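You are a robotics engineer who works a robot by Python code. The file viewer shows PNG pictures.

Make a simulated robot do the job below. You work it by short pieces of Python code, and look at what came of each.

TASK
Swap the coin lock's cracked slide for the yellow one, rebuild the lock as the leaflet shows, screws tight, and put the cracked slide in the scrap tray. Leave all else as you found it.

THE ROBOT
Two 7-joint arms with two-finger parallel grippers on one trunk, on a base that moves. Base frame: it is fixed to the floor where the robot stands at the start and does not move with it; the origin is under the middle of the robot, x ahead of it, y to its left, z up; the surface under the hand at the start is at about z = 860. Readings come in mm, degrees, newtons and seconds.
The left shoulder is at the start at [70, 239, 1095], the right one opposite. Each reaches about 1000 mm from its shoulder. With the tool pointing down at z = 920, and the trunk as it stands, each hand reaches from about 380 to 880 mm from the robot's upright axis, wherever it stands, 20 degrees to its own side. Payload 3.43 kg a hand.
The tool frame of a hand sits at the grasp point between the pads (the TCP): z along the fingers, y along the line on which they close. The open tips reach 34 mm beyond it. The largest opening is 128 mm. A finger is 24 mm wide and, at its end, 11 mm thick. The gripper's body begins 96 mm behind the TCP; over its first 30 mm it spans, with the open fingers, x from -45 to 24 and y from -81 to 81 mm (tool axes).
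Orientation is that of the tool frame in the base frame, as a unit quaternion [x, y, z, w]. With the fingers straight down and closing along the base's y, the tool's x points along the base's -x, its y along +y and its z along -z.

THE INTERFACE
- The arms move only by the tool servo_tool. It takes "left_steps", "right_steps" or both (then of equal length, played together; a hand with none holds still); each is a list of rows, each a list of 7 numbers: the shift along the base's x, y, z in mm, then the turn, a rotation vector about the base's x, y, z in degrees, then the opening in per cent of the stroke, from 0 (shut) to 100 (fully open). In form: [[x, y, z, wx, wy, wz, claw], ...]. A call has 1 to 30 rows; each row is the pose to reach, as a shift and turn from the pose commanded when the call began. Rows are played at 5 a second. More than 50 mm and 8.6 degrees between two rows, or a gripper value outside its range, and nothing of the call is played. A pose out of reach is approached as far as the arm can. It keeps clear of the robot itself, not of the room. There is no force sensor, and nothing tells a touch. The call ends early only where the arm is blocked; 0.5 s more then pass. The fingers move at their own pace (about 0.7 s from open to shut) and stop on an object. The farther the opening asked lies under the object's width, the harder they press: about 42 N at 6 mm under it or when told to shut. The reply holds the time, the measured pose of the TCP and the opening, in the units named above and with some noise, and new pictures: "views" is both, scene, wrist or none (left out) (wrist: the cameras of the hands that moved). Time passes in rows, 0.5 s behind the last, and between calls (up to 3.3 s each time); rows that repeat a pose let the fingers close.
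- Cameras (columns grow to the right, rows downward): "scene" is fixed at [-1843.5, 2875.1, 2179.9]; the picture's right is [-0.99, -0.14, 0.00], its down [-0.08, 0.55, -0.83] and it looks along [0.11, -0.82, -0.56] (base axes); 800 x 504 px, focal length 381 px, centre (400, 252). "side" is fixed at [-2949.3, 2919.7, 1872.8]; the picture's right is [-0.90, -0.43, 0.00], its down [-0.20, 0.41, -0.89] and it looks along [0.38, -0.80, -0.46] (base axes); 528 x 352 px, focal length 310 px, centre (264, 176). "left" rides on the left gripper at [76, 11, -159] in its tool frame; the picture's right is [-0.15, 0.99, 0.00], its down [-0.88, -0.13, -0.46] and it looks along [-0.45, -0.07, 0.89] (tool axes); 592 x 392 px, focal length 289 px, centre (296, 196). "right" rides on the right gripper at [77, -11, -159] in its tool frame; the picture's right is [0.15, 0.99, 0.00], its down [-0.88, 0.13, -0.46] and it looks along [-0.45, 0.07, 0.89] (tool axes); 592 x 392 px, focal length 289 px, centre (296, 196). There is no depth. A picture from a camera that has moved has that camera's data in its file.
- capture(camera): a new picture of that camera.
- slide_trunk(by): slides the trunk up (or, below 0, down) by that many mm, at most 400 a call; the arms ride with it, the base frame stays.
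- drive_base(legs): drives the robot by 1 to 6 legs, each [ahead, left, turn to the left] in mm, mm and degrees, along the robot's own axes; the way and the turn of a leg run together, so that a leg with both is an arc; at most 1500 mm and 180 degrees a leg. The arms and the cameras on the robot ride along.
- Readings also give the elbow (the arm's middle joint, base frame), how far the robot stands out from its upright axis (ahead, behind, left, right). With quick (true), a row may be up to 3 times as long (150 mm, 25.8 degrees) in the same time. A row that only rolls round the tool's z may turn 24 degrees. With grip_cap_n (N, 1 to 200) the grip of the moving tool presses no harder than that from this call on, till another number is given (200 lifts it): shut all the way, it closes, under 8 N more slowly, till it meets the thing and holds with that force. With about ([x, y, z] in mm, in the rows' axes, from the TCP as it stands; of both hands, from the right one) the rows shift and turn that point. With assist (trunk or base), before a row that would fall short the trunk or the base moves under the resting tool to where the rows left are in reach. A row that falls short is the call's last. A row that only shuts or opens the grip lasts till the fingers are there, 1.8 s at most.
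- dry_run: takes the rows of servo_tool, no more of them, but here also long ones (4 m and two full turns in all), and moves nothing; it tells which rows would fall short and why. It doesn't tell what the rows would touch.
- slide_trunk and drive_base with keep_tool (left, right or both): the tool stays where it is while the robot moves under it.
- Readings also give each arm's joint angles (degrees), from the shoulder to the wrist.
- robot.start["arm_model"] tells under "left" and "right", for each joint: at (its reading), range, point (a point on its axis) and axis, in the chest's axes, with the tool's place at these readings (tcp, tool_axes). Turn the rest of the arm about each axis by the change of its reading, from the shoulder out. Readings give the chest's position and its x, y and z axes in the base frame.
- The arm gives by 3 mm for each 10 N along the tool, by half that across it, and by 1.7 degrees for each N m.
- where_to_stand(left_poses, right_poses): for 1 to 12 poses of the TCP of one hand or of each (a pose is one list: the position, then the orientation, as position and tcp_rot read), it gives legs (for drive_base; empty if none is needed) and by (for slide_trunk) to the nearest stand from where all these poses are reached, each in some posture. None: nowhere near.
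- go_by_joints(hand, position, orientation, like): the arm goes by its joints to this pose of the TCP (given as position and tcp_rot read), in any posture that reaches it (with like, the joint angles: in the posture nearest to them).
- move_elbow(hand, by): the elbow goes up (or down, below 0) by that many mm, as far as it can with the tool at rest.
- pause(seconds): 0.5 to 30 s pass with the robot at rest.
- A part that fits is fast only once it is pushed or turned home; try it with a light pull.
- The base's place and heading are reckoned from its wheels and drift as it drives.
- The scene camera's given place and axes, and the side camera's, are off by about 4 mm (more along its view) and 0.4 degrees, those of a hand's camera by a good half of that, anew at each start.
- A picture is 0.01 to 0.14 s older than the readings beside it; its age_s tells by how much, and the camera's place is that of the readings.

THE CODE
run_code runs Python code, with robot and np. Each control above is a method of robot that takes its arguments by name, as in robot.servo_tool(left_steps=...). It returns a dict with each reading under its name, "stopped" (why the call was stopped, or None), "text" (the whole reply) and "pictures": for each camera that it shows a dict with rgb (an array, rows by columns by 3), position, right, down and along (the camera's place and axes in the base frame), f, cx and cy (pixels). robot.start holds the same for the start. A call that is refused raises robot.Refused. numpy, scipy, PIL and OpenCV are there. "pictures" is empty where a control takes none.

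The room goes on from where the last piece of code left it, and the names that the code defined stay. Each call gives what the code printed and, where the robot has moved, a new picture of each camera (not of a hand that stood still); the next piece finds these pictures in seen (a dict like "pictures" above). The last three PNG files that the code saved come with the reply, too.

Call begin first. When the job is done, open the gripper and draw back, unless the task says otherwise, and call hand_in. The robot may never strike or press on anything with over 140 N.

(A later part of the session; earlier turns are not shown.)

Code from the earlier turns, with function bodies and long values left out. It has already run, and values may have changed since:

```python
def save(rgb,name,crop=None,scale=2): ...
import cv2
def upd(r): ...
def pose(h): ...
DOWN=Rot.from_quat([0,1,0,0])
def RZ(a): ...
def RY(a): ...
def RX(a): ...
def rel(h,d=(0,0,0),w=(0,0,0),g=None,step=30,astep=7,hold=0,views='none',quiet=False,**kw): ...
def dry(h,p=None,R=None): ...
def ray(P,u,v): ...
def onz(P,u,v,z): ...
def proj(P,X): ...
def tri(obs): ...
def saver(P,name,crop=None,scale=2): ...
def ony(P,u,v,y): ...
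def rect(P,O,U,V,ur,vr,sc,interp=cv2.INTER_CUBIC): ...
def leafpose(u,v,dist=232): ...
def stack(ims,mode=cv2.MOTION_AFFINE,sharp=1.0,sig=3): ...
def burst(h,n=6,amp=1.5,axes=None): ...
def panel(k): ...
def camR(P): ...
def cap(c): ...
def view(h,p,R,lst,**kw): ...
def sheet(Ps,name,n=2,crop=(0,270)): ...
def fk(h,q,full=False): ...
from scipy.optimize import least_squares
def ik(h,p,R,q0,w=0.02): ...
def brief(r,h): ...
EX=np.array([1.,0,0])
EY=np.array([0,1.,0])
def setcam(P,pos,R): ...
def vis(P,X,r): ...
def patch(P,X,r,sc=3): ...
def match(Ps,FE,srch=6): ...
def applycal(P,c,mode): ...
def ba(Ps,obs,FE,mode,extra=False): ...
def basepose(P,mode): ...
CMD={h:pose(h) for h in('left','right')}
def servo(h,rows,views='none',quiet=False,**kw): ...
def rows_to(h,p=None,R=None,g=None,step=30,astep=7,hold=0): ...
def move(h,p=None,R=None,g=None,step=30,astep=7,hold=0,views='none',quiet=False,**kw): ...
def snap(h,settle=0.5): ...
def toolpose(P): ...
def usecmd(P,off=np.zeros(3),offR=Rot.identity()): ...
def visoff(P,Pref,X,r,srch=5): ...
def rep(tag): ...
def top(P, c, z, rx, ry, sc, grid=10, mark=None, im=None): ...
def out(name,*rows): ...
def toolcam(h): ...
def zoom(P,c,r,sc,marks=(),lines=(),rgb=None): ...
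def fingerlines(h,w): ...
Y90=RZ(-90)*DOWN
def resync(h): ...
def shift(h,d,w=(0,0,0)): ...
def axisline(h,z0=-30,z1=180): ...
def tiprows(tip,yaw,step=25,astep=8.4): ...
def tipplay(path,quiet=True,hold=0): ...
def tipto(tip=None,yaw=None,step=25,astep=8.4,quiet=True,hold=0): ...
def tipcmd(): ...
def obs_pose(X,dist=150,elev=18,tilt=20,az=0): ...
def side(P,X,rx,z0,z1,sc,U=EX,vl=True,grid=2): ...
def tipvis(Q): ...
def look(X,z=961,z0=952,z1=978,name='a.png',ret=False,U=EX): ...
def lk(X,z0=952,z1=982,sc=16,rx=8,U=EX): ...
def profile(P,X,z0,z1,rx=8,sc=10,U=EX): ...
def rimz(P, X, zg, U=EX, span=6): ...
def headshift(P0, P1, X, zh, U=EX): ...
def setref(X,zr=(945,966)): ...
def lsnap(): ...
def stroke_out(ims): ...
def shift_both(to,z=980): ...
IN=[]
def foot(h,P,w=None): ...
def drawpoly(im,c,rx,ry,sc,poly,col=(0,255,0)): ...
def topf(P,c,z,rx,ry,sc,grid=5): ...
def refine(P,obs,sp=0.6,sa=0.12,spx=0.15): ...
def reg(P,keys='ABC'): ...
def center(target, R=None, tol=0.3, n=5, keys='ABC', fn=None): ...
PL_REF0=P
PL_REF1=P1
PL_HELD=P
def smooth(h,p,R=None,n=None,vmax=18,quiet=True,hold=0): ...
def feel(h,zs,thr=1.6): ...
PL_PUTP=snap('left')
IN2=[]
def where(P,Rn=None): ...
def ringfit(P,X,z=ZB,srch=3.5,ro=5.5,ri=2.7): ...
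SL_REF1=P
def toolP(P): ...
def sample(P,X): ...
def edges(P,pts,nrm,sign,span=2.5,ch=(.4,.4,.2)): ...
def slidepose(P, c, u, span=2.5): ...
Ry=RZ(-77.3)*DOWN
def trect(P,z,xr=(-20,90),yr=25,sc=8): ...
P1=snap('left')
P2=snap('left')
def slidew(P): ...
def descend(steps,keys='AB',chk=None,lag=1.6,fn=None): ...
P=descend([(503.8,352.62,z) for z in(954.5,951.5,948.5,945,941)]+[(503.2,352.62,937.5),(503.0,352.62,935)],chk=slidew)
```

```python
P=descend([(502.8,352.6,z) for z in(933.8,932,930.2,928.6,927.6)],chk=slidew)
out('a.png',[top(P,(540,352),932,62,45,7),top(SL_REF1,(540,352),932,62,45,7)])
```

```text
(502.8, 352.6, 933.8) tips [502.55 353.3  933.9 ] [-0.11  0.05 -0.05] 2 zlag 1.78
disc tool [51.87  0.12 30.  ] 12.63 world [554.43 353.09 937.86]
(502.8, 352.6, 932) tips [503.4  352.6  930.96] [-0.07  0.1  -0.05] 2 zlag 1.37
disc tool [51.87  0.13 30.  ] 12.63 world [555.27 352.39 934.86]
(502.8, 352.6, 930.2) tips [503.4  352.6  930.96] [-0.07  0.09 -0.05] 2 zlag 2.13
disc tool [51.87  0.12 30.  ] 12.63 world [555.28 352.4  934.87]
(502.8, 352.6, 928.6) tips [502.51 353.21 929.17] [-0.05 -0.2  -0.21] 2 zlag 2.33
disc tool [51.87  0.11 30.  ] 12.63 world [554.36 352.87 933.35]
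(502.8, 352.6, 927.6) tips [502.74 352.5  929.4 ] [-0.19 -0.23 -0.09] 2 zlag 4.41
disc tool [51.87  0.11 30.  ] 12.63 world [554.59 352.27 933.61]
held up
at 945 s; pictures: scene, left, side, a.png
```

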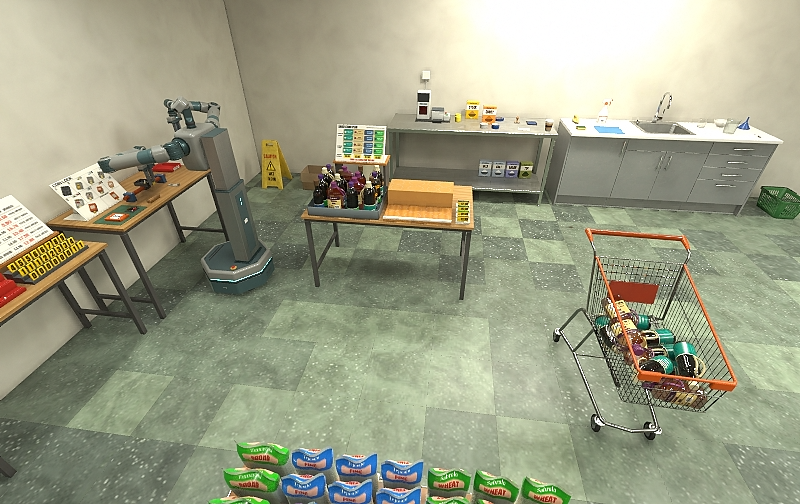

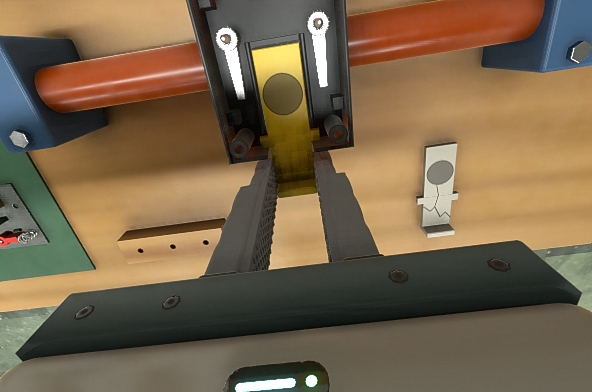

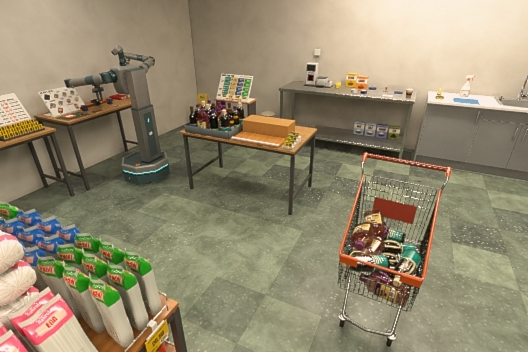

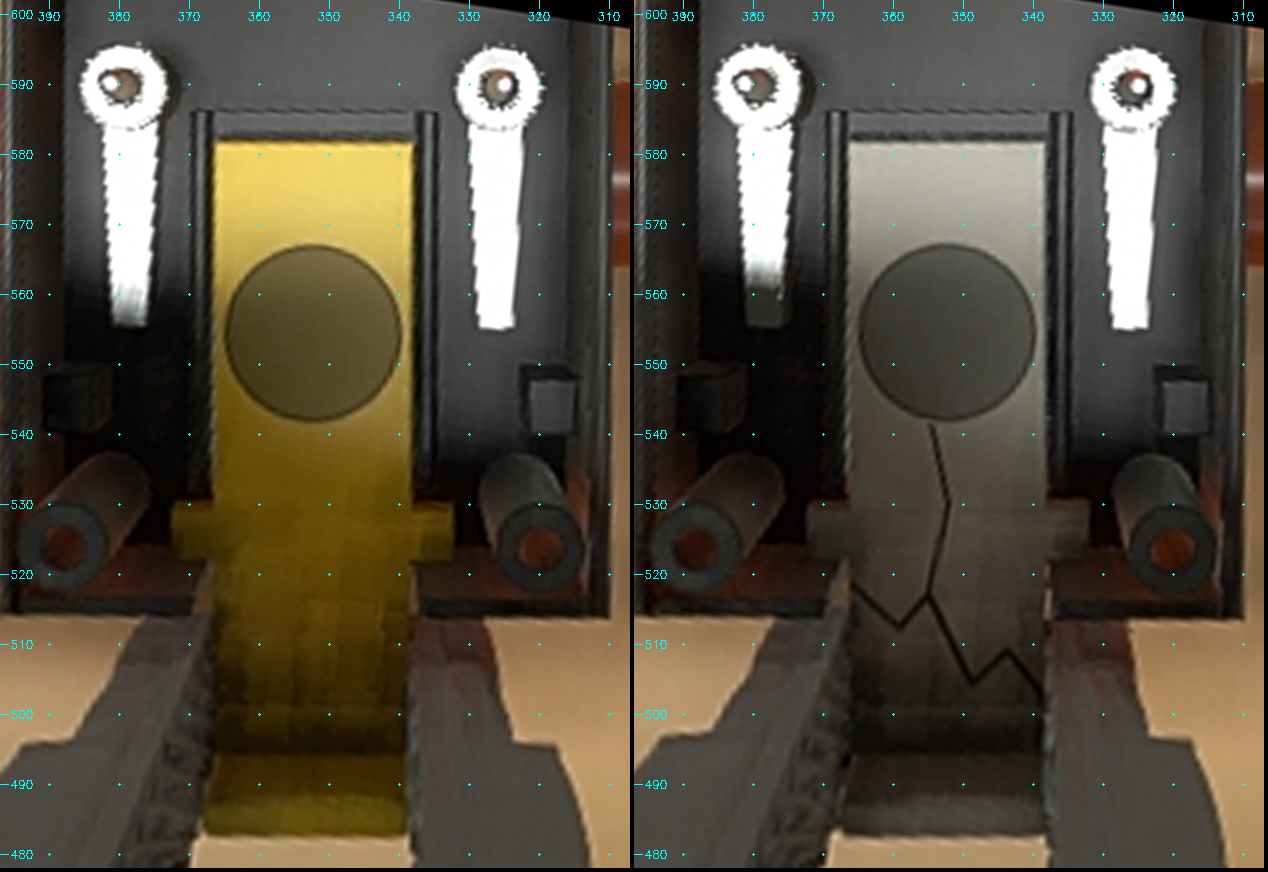

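```python
rel('left',[0,0,2.2],step=1.5,quiet=True)
rel('left',g=31,hold=3,quiet=True)
rel('left',[0,0,45],step=6,quiet=True)
rel('left',g=100,hold=2,quiet=True)
CH=[]
view('left',[560,322,1010],Y90,CH,quiet=True)
p,R=obs_pose([577,352,948],165,36,38)
view('left',p,R,CH,quiet=True)
for Q in CH: reg(Q)
out('a.png',[top(CH[0],(550,352),932,68,45,6.5),top(IN2[1],(550,352),932,68,45,6.5)])
out('b.png',[top(CH[1],(540,352),932,55,35,8),top(IN[3],(540,352),932,55,35,8)])
```

```text
at 956 s; pictures: scene, left, side, a.png, b.png
```

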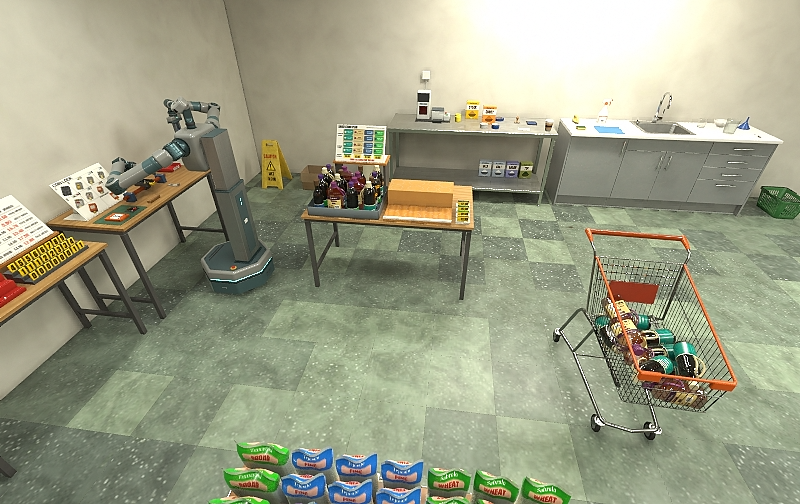

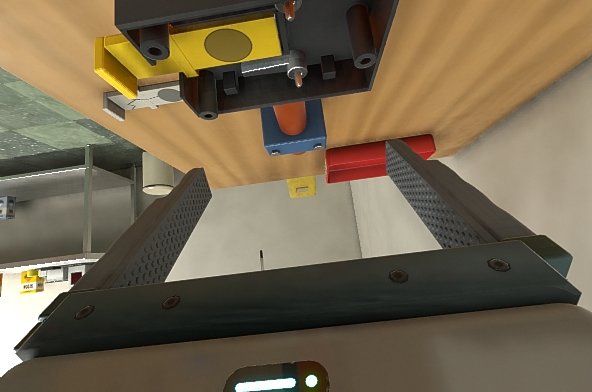

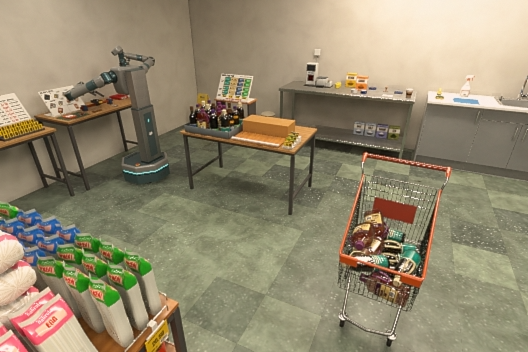

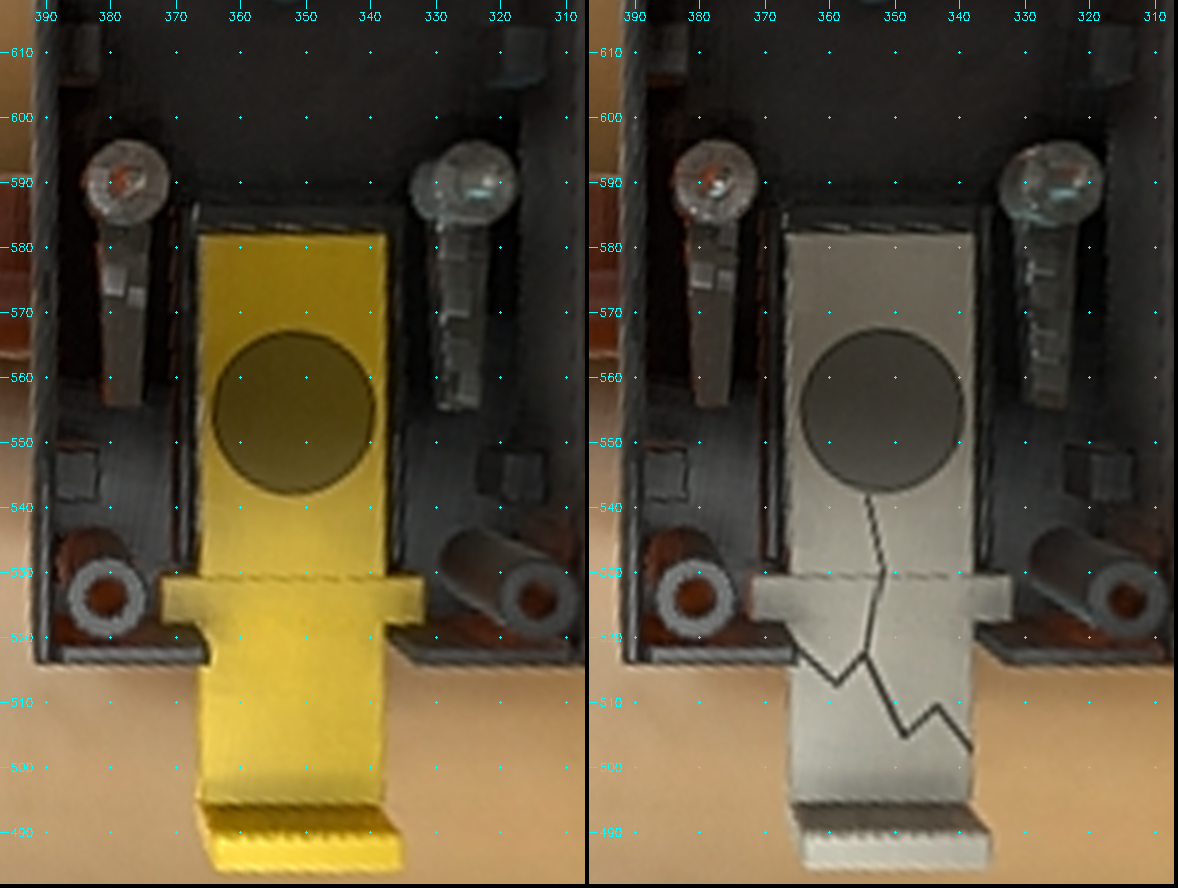

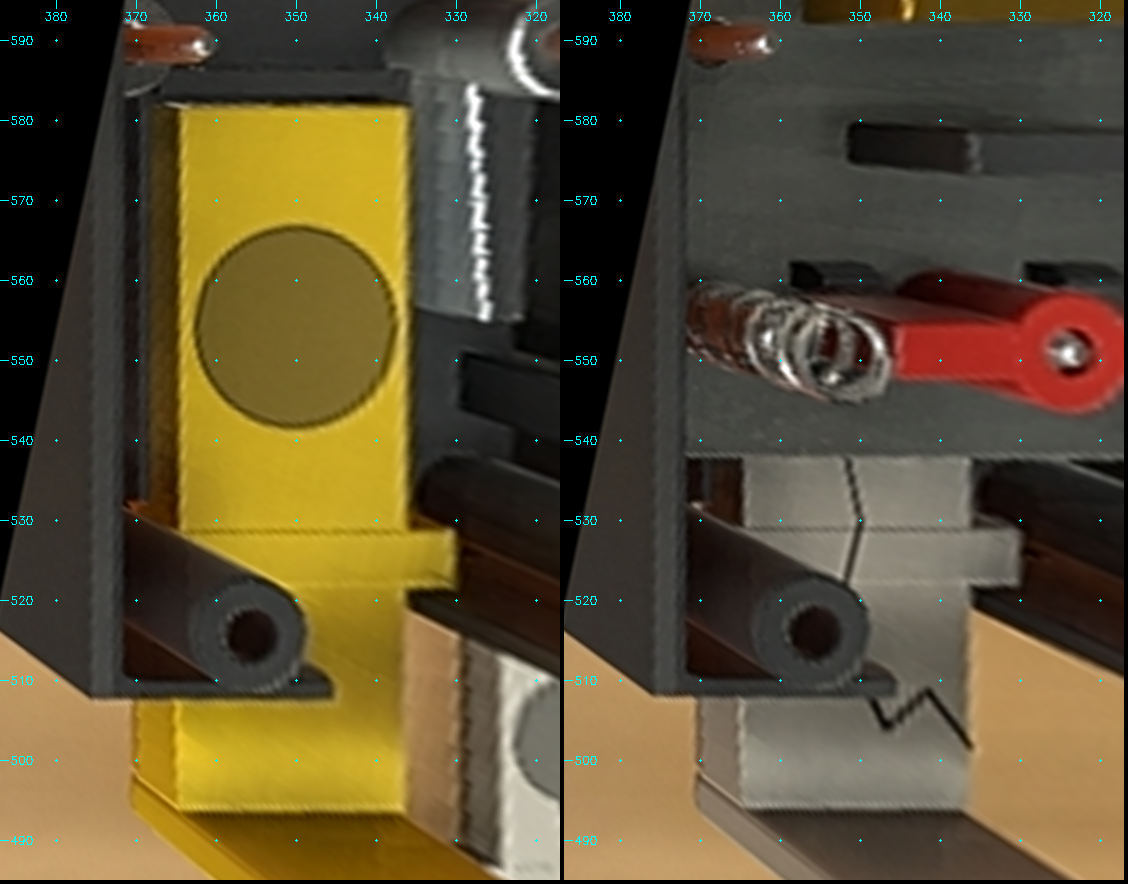

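```python
def edges2(P,pts,nrm,span=2.5):
    s=np.arange(-span,span+.01,0.1)
    g=sample(P,pts[:,None,:]+s[None,:,None]*nrm[:,None,:])
    g=cv2.GaussianBlur(g.astype(np.float32),(0,0),sigmaX=2.5,sigmaY=1.0)
    d=np.linalg.norm(np.gradient(g,axis=1),axis=2);i=d.argmax(1)
    return pts+s[i][:,None]*nrm
def platepose(P,z,x0=34.5,y0=0,span=2.5):
    T=toolP(P)
    ys=np.arange(-30,30.1,1.);F_=edges2(T,np.c_[np.full(len(ys),x0),ys+y0,np.full(len(ys),z)],np.tile(EX,(len(ys),1)),span)
    k=least_squares(lambda a:a[0]+a[1]*(F_[:,1]-y0)-F_[:,0],[x0,0],loss='soft_l1',f_scale=0.1).x
    xs=np.arange(26,32.1,0.5)+k[0]-34.5;Y=[]
    for s in(-1,1):
        E=edges2(T,np.c_[xs,np.full(len(xs),y0+s*34),np.full(len(xs),z)],np.tile(EY,(len(xs),1)),span);Y.append(np.median(E[:,1]))
    return np.array([k[0],np.mean(Y),-np.degrees(k[1]),Y[1]-Y[0]])
for Q in(PL_REF1,PL_HELD,PL_PUTP): print(platepose(Q,39))
move('left',[560,380,1060],None,quiet=True)
move('left',[520,480,1060],Y90,quiet=True)
smooth('left',[470,668,1000],DOWN,vmax=30)
move('left',[470,668,925],DOWN,g=19.5,step=15,hold=2)
P=snap('left');z=toolpose(P)[0][2]-866.8;print(z,platepose(P,z))
out('a.png',[trect(PL_PUTP,39,(-45,45),45),trect(P,z,(-45,45),45)])
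```

```text
[35.87  0.15  0.19 69.5 ]
[35.99  0.1   0.11 69.4 ]
[35.83  0.    0.1  69.4 ]
left t 966.8 cmd [470. 668. 925.] err [ 0.2 -1.2  1.3] [ 0.23  0.23 -0.23] w 74.2 J [66.1, 67.0, -81.2, 122.4, 74.9, -83.9, 55.2]   
61.050655245225016 [36.12  0.9  -0.11 69.4 ]
at 968 s; pictures: scene, left, side, a.png
```

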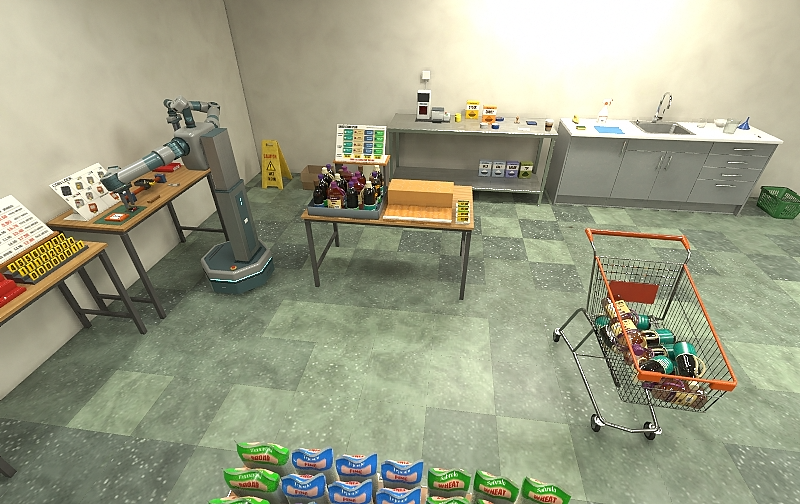

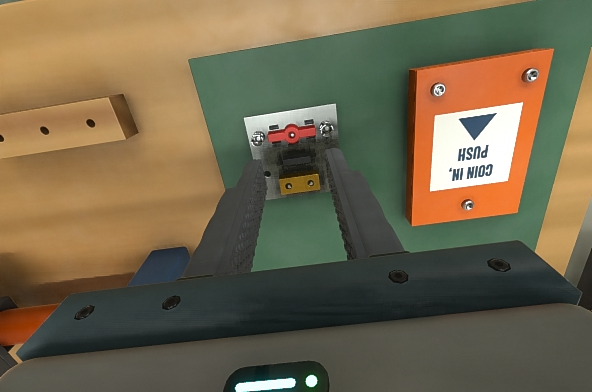

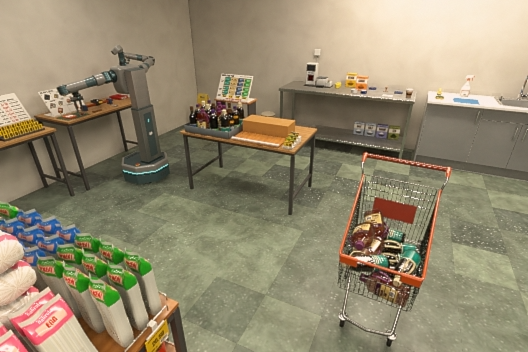

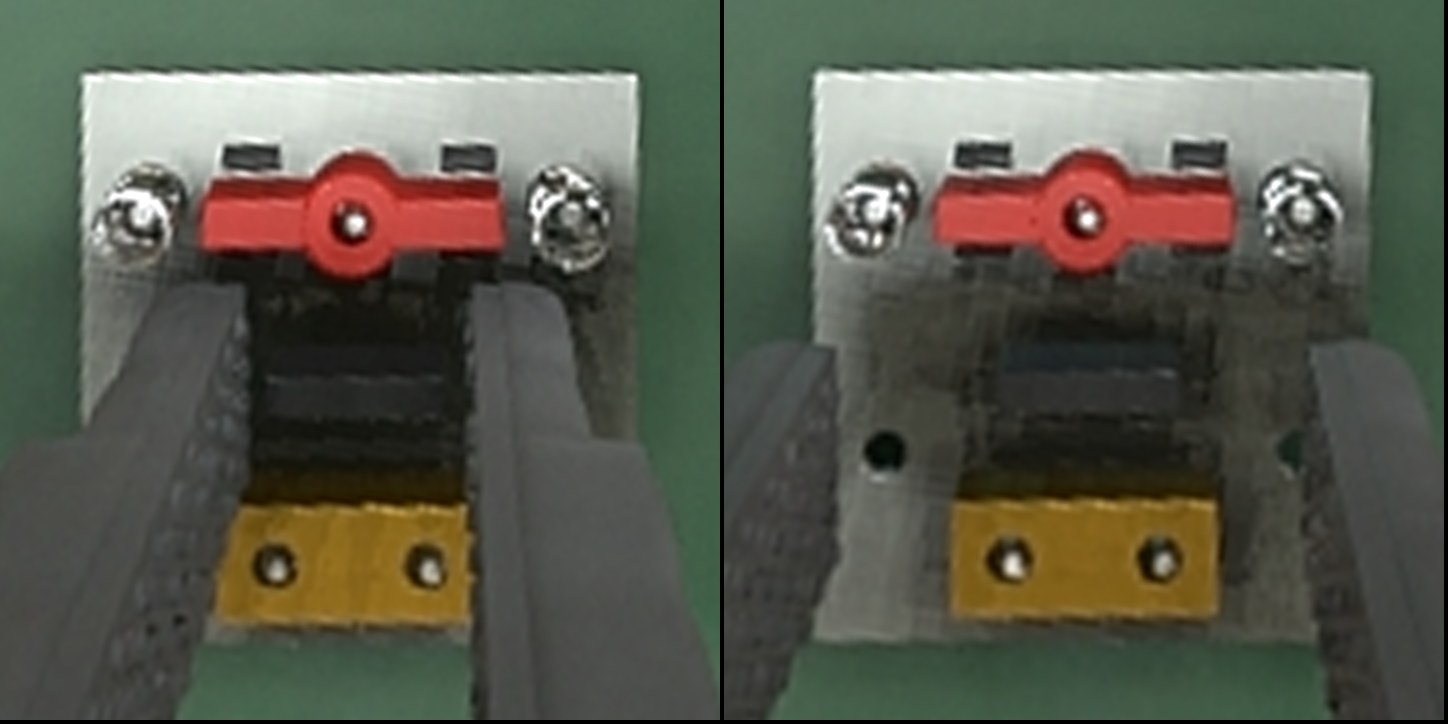

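```python
rel('left',g=19.5,hold=6)
def plstep(z):
    P=snap('left');tp,tR=toolpose(P);pp=platepose(P,tp[2]-866.8,35.8,0,3);print(tp,pp,P['w'])
    d=tR.apply([pp[0]-35.85,pp[1]-0.1,0]);d[2]=z-tp[2]
    rel('left',d,step=2.5,quiet=True)
for z in (917,914,914,909.5,905.8): plstep(z)
P=snap('left');print(toolpose(P)[0],platepose(P,39,35.8))
out('a.png',[trect(PL_PUTP,39,(-45,45),45),trect(P,39,(-45,45),45)])
```

```text
left t 970.0 cmd [470. 668. 925.] err [-0.4 -1.   2.1] [ 0.23 -0.11 -0.23] w 24.9 J [66.0, 67.0, -81.2, 122.7, 74.7, -83.9, 55.4]   
[469.4  667.31 927.27] [36.2   0.8  -0.14 69.4 ] 24.9
[469.73 668.51 916.39] [36.01 -0.65 -0.08 69.3 ] 24.9
[470.27 667.18 913.71] [35.95  0.8  -0.08 69.2 ] 24.9
[469.68 667.62 914.23] [35.7  -0.05 -0.12 69.3 ] 24.9
[469.06 668.3  907.79] [35.61 -0.65 -0.14 69.1 ] 24.9
[470.02 666.72 907.65] [36.69  0.45 -0.12 68.9 ]
at 977 s; pictures: scene, left, side, a.png
```

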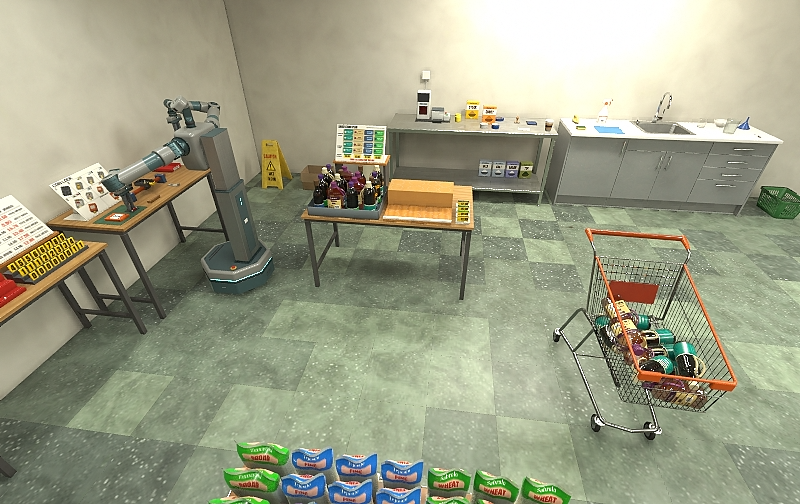

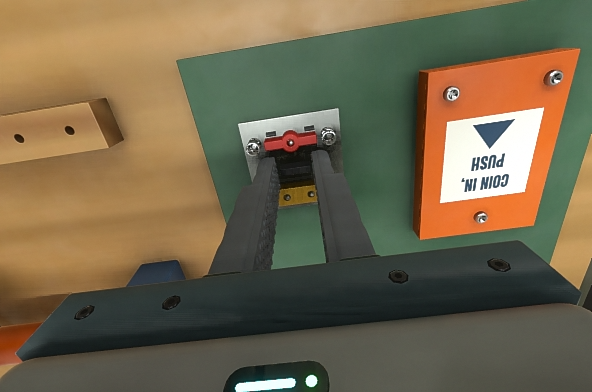

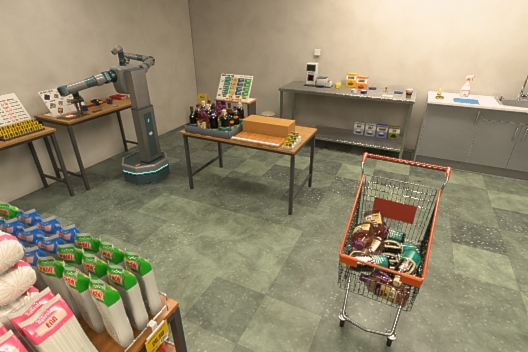

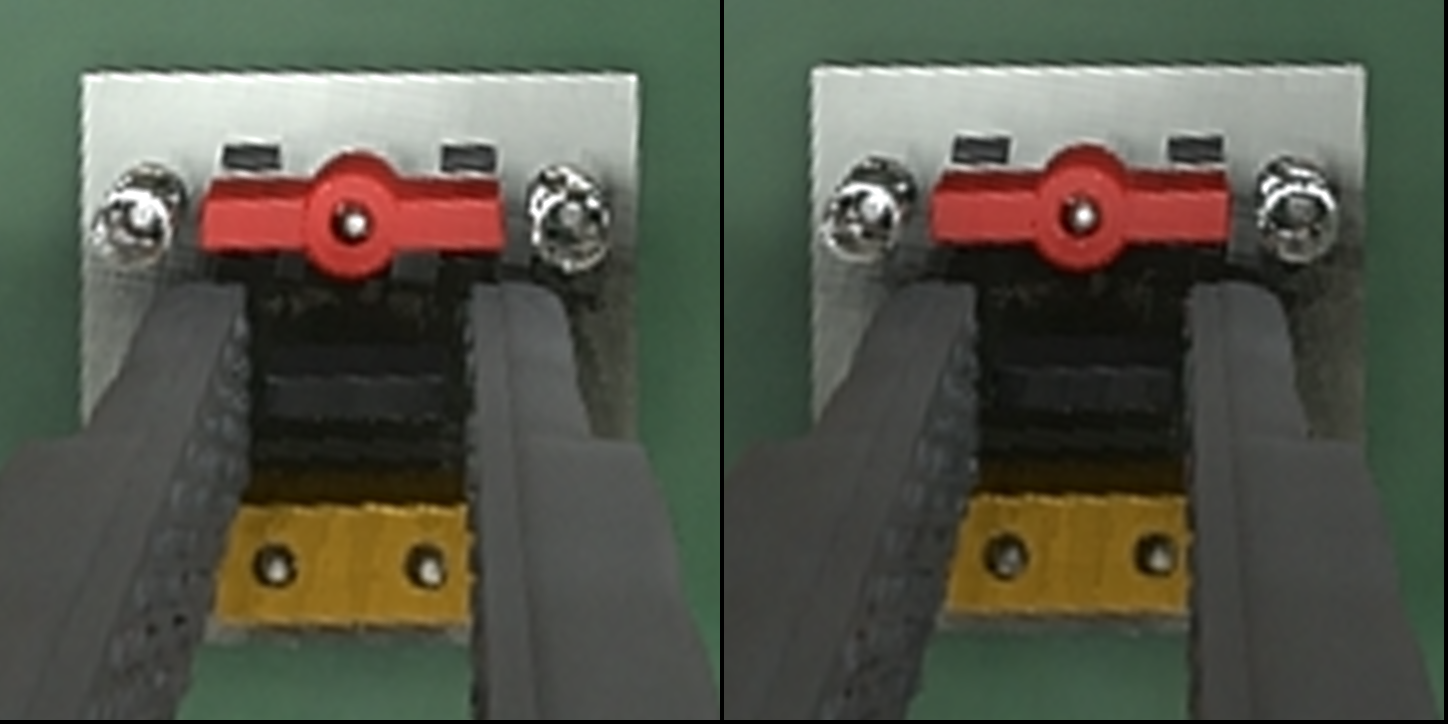

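```python
rel('left',[-0.55,0.35,-1.5],quiet=True)
P=snap('left');print(toolpose(P)[0],platepose(P,39,35.8))
rel('left',g=0,hold=6,grip_cap_n=35)
P1=snap('left');print(platepose(P1,39,35.8))
rel('left',[0,0,8],step=2,quiet=True)
P2=snap('left');print(platepose(P2,39,35.8))
out('a.png',[trect(PL_HELD,39,(-45,45),45),trect(P2,39,(-45,45),45)])
```

```text
[468.96 666.91 905.22] [35.14  0.25 -0.13 69.5 ]
left t 979.9 cmd [469.23 668.1  904.4 ] err [1.17 0.5  1.8 ] [ 0.23 -0.11 -0.23] w 21.2 J [63.8, 66.5, -81.9, 121.5, 72.4, -81.9, 55.2]   
[35.17  0.05 -0.09 69.5 ]
[35.22  0.05 -0.11 69.5 ]
at 982 s; pictures: scene, left, side, a.png
```

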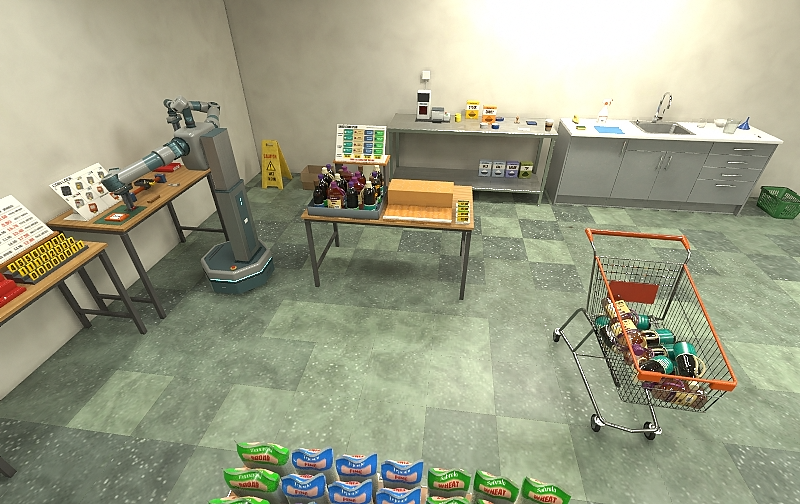

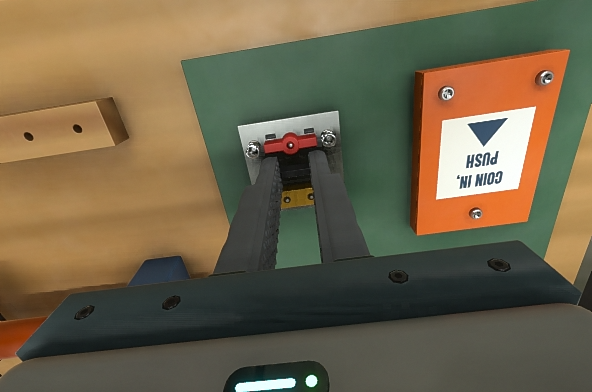

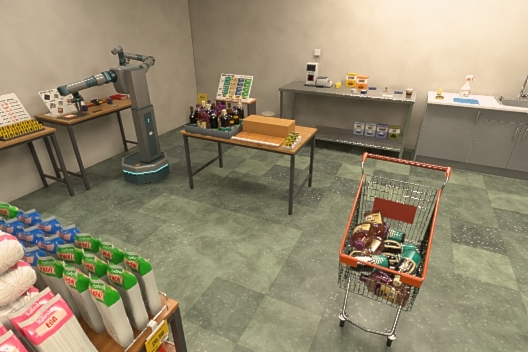

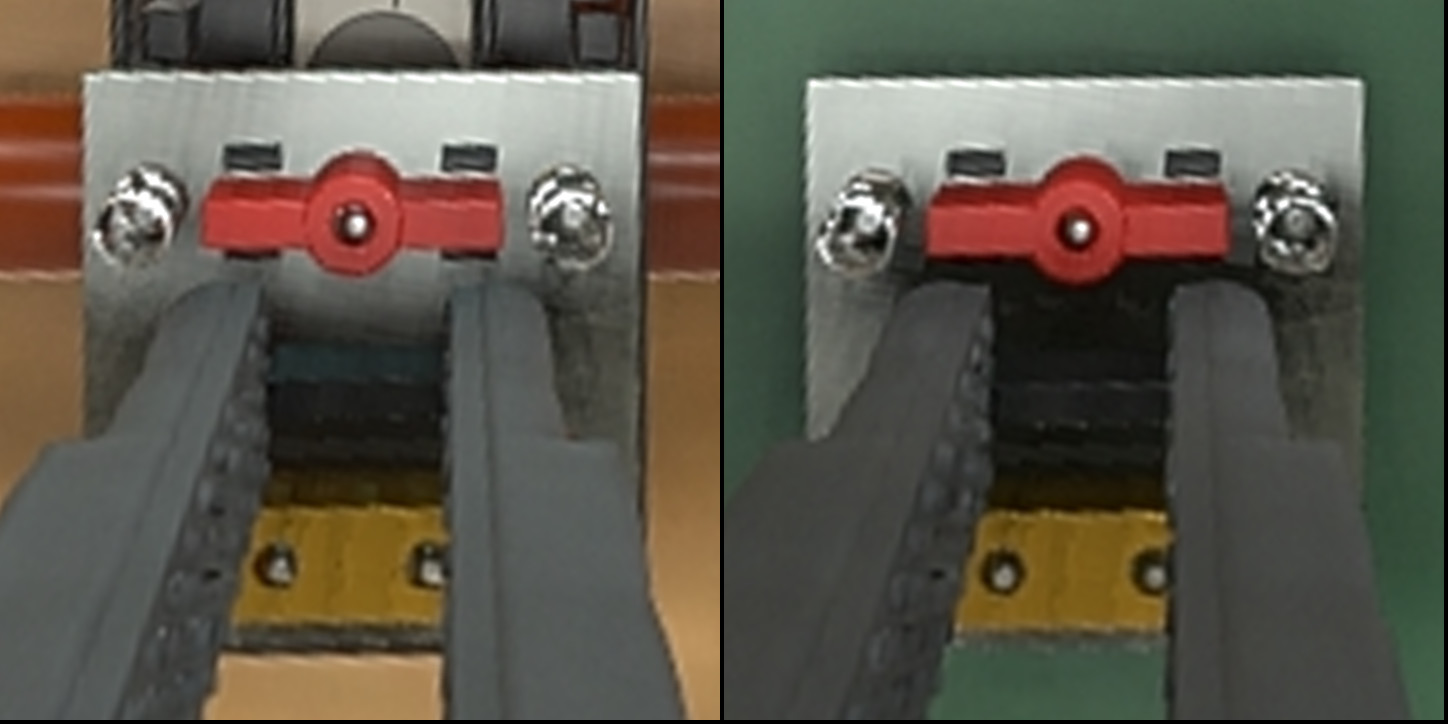

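```python
def platew(P,show=True):
    pp=platepose(P,39,35.5);p,R=toolpose(P);w=p+R.apply([pp[0],pp[1],39]);yaw=where(P,DOWN)[1][2]-pp[2]
    if show: print('   plate tool',pp,'world',w,'yaw',round(yaw,2))
    return w,yaw
W0,y0=platew(PL_REF0);platew(PL_REF1)
smooth('left',[470,668,1025]);smooth('left',[500,480,1025]);smooth('left',[577,352.5,1020],RZ(-0.2)*DOWN,quiet=False)
P=reg(snap('left'),'AB');print(where(P,DOWN));platew(P)
P=center([576.8,352.5,968],n=4,keys='AB');print(where(P,DOWN));platew(P)
```

```text
plate tool [35.07  0.45  0.19 69.5 ] world [541.54 352.29 941.98] yaw -0.24
   plate tool [35.87  0.15  0.19 69.5 ] world [541.56 352.84 942.23] yaw -0.23
left t 992.1 cmd [ 577.   352.5 1020. ] err [-0.3 -0.5  1.9] [ 0.46 -0.   -0.03] w 21.2 J [79.8, 22.1, -80.3, 102.0, 81.6, -97.9, 78.2]   
(array([577.31, 352.52, 987.22]), array([ 0.39,  0.  , -0.22]))
   plate tool [35.32  0.05 -0.1  69.5 ] world [541.99 352.74 982.22] yaw -0.12
tips [577.22 352.53 987.21] rot [ 0.39  0.01 -0.03] n 2
tips [576.27 351.64 969.18] rot [ 0.42 -0.04 -0.06] n 2
tips [576.3  352.53 967.43] rot [0.46 0.01 0.  ] n 2
tips [577.29 352.51 968.21] rot [ 0.43  0.01 -0.05] n 2
(array([577.29, 352.51, 968.21]), array([ 0.43,  0.01, -0.25]))
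   plate tool [35.29  0.05  0.01 69.5 ] world [542.   352.76 963.22] yaw -0.27
at 997 s; pictures: scene, left, side
```

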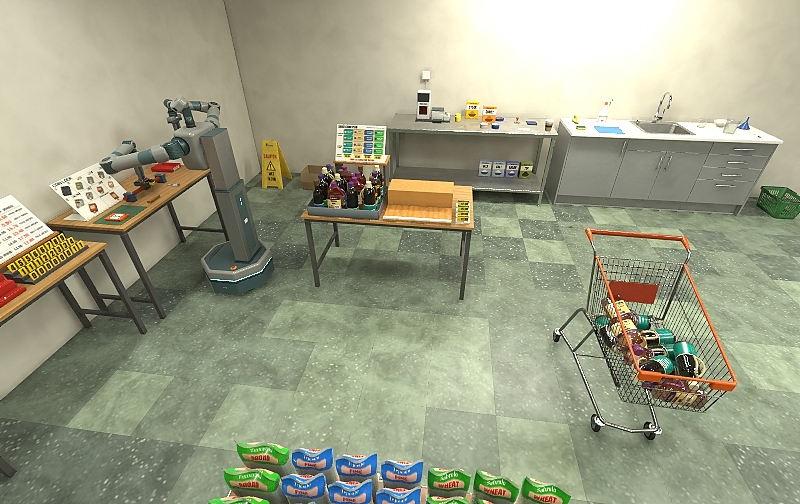

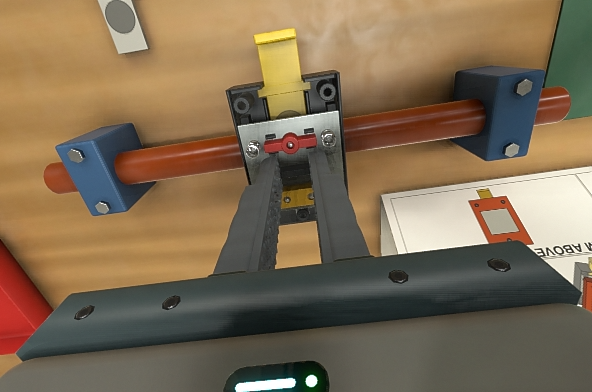

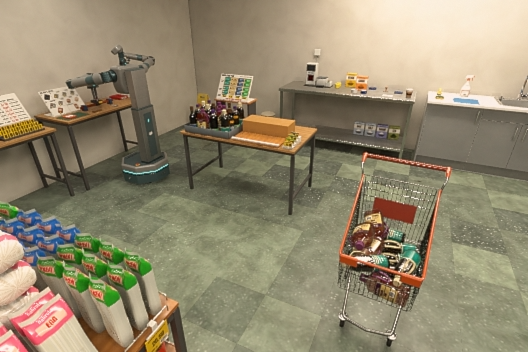

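```python
P=descend([(576.85,352.2,z) for z in(963,959.5,957,955,953,951,949)],keys='ABC',chk=platew,lag=1.7)
out('a.png',[zoom(Q,(292,160),(65,90),5.5) for Q in(P,PL_REF1)])
```

```text
(576.85, 352.2, 963) tips [576.53 352.13 962.25] [ 0.44  0.02 -0.05] 3 zlag 1.4
   plate tool [35.27  0.   -0.01 69.6 ] world [541.26 352.32 957.27] yaw -0.24
(576.85, 352.2, 959.5) tips [576.72 351.91 959.29] [ 0.38 -0.01 -0.04] 3 zlag 1.19
   plate tool [35.28  0.    0.07 69.6 ] world [541.44 352.09 954.29] yaw -0.31
(576.85, 352.2, 957) tips [577.24 352.83 956.99] [ 0.35  0.04 -0.04] 3 zlag 1.18
   plate tool [35.25  0.05  0.03 69.5 ] world [541.99 353.06 952.02] yaw -0.27
(576.85, 352.2, 955) tips [576.07 352.46 954.31] [ 0.4   0.04 -0.04] 3 zlag 1.37
   plate tool [35.24  0.    0.04 69.6 ] world [540.82 352.64 949.34] yaw -0.28
(576.85, 352.2, 953) tips [577.2  351.48 953.52] [ 0.4   0.05 -0.04] 3 zlag 1.74
   plate tool [35.25  0.    0.03 69.6 ] world [541.95 351.66 948.55] yaw -0.27
(576.85, 352.2, 951) tips [576.19 352.   950.99] [ 0.4   0.04 -0.09] 3 zlag 1.26
   plate tool [35.23  0.05  0.02 69.5 ] world [540.96 352.26 946.02] yaw -0.31
(576.85, 352.2, 949) tips [577.09 352.67 949.16] [ 0.42  0.07 -0.06] 3 zlag 1.28
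   plate tool [35.22  0.    0.03 69.6 ] world [541.86 352.86 944.2 ] yaw -0.29
at 1010 s; pictures: scene, left, side, a.png
```

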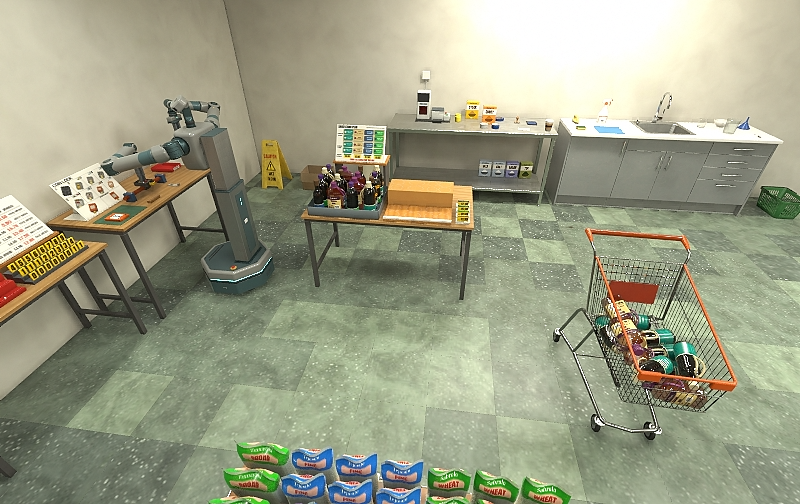

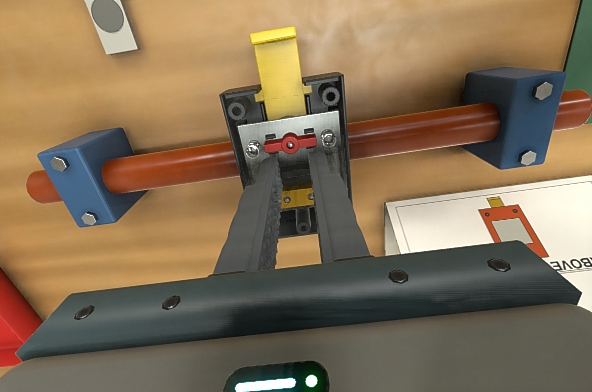

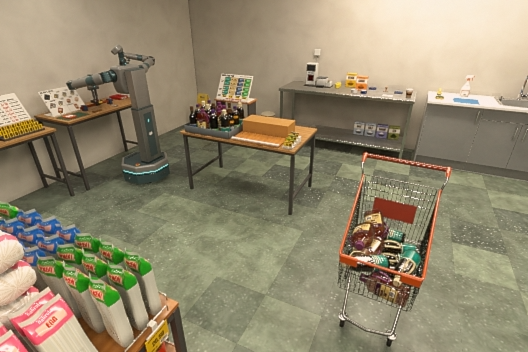

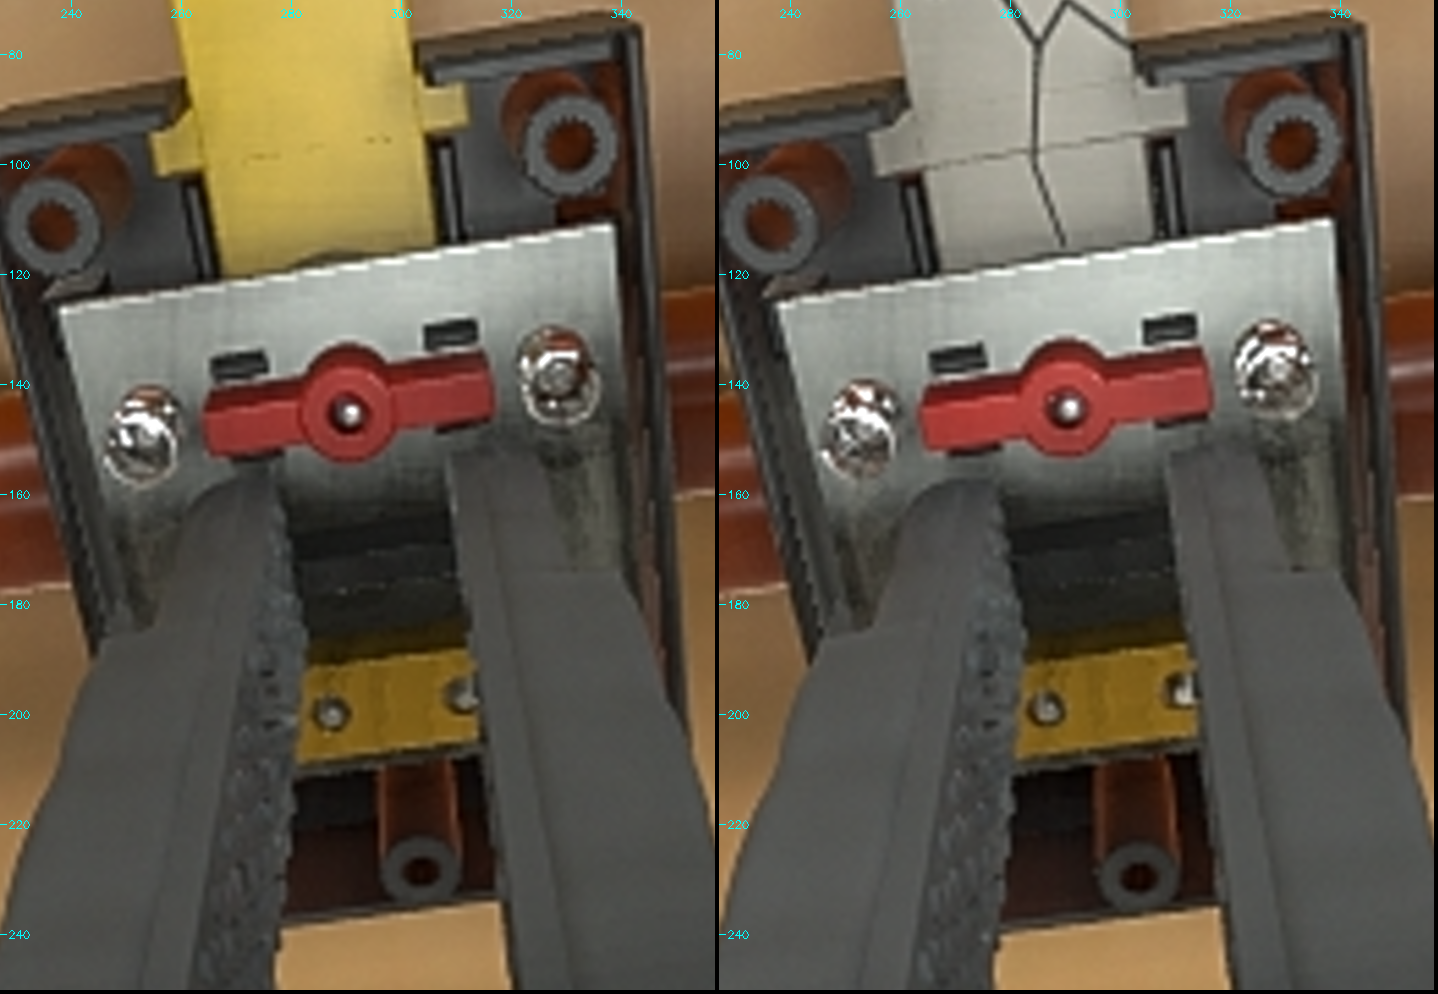

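```python
rel('left',[-0.2,-0.35,-2.0],step=1.5,quiet=True);P=reg(snap('left'));t=where(P)[0];print(t,t[2]-(CMD['left'][0][2]-34));platew(P)
rel('left',[0,0,-1.2],step=1.5,quiet=True);P=reg(snap('left'));t=where(P)[0];print(t,t[2]-(CMD['left'][0][2]-34));platew(P)
```

```text
[577.21 352.48 947.  ] 1.124713494958769
   plate tool [35.21  0.05  0.   69.5 ] world [541.99 352.73 942.05] yaw -0.28
[577.2  352.49 946.93] 2.2577501436285274
   plate tool [35.21  0.    0.   69.6 ] world [541.98 352.67 941.99] yaw -0.26
at 1013 s; pictures: scene, side
```

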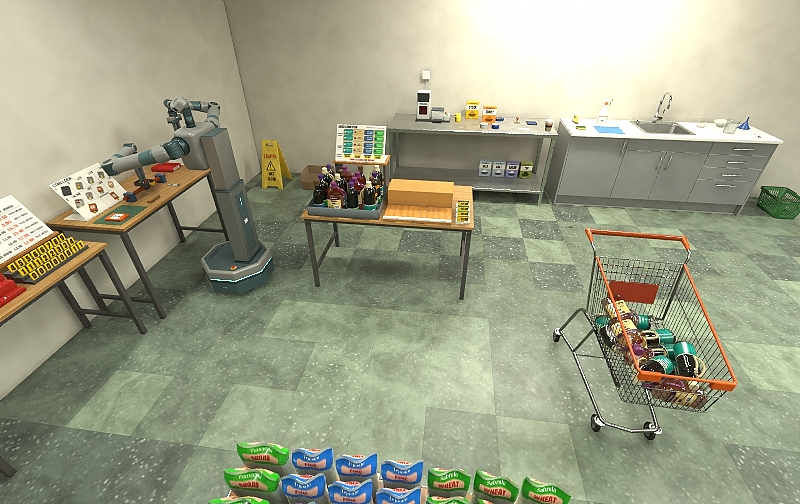

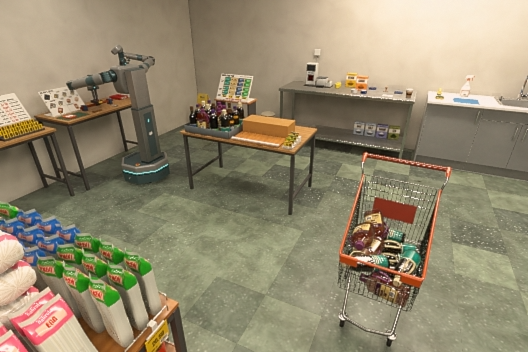

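```python
rel('left',[0,0,0.9],quiet=True)
rel('left',g=19.6,hold=4)
rel('left',[0,0,12],step=2,quiet=True)
rel('left',[0,0,25],step=8,quiet=True)
rel('left',g=100,hold=4,quiet=True,grip_cap_n=200)
CH=[]
view('left',[610,352,1005],DOWN,CH,quiet=True)
move('left',[580,340,1030],Y90,quiet=True)
p,R=obs_pose([577,352,948],165,36,38)
view('left',p,R,CH,quiet=True)
for Q in CH: reg(Q)
out('a.png',[top(CH[0],(575,352),945,65,45,6.5),top(IN[0],(575,352),945,65,45,6.5)])
out('b.png',[side(CH[1],[577,352],65,918,980,9,grid=5,vl=False)],[side(IN[3],[577,352],65,918,980,9,grid=5,vl=False)])
```

```text
left t 1014.1 cmd [576.97 353.17 979.57] err [-0.77 -0.97  0.73] [ 0.46  0.23 -0.03] w 25.3 J [76.4, 22.1, -81.9, 101.1, 78.0, -95.4, 77.3]
at 1026 s; pictures: scene, left, side, a.png, b.png
```

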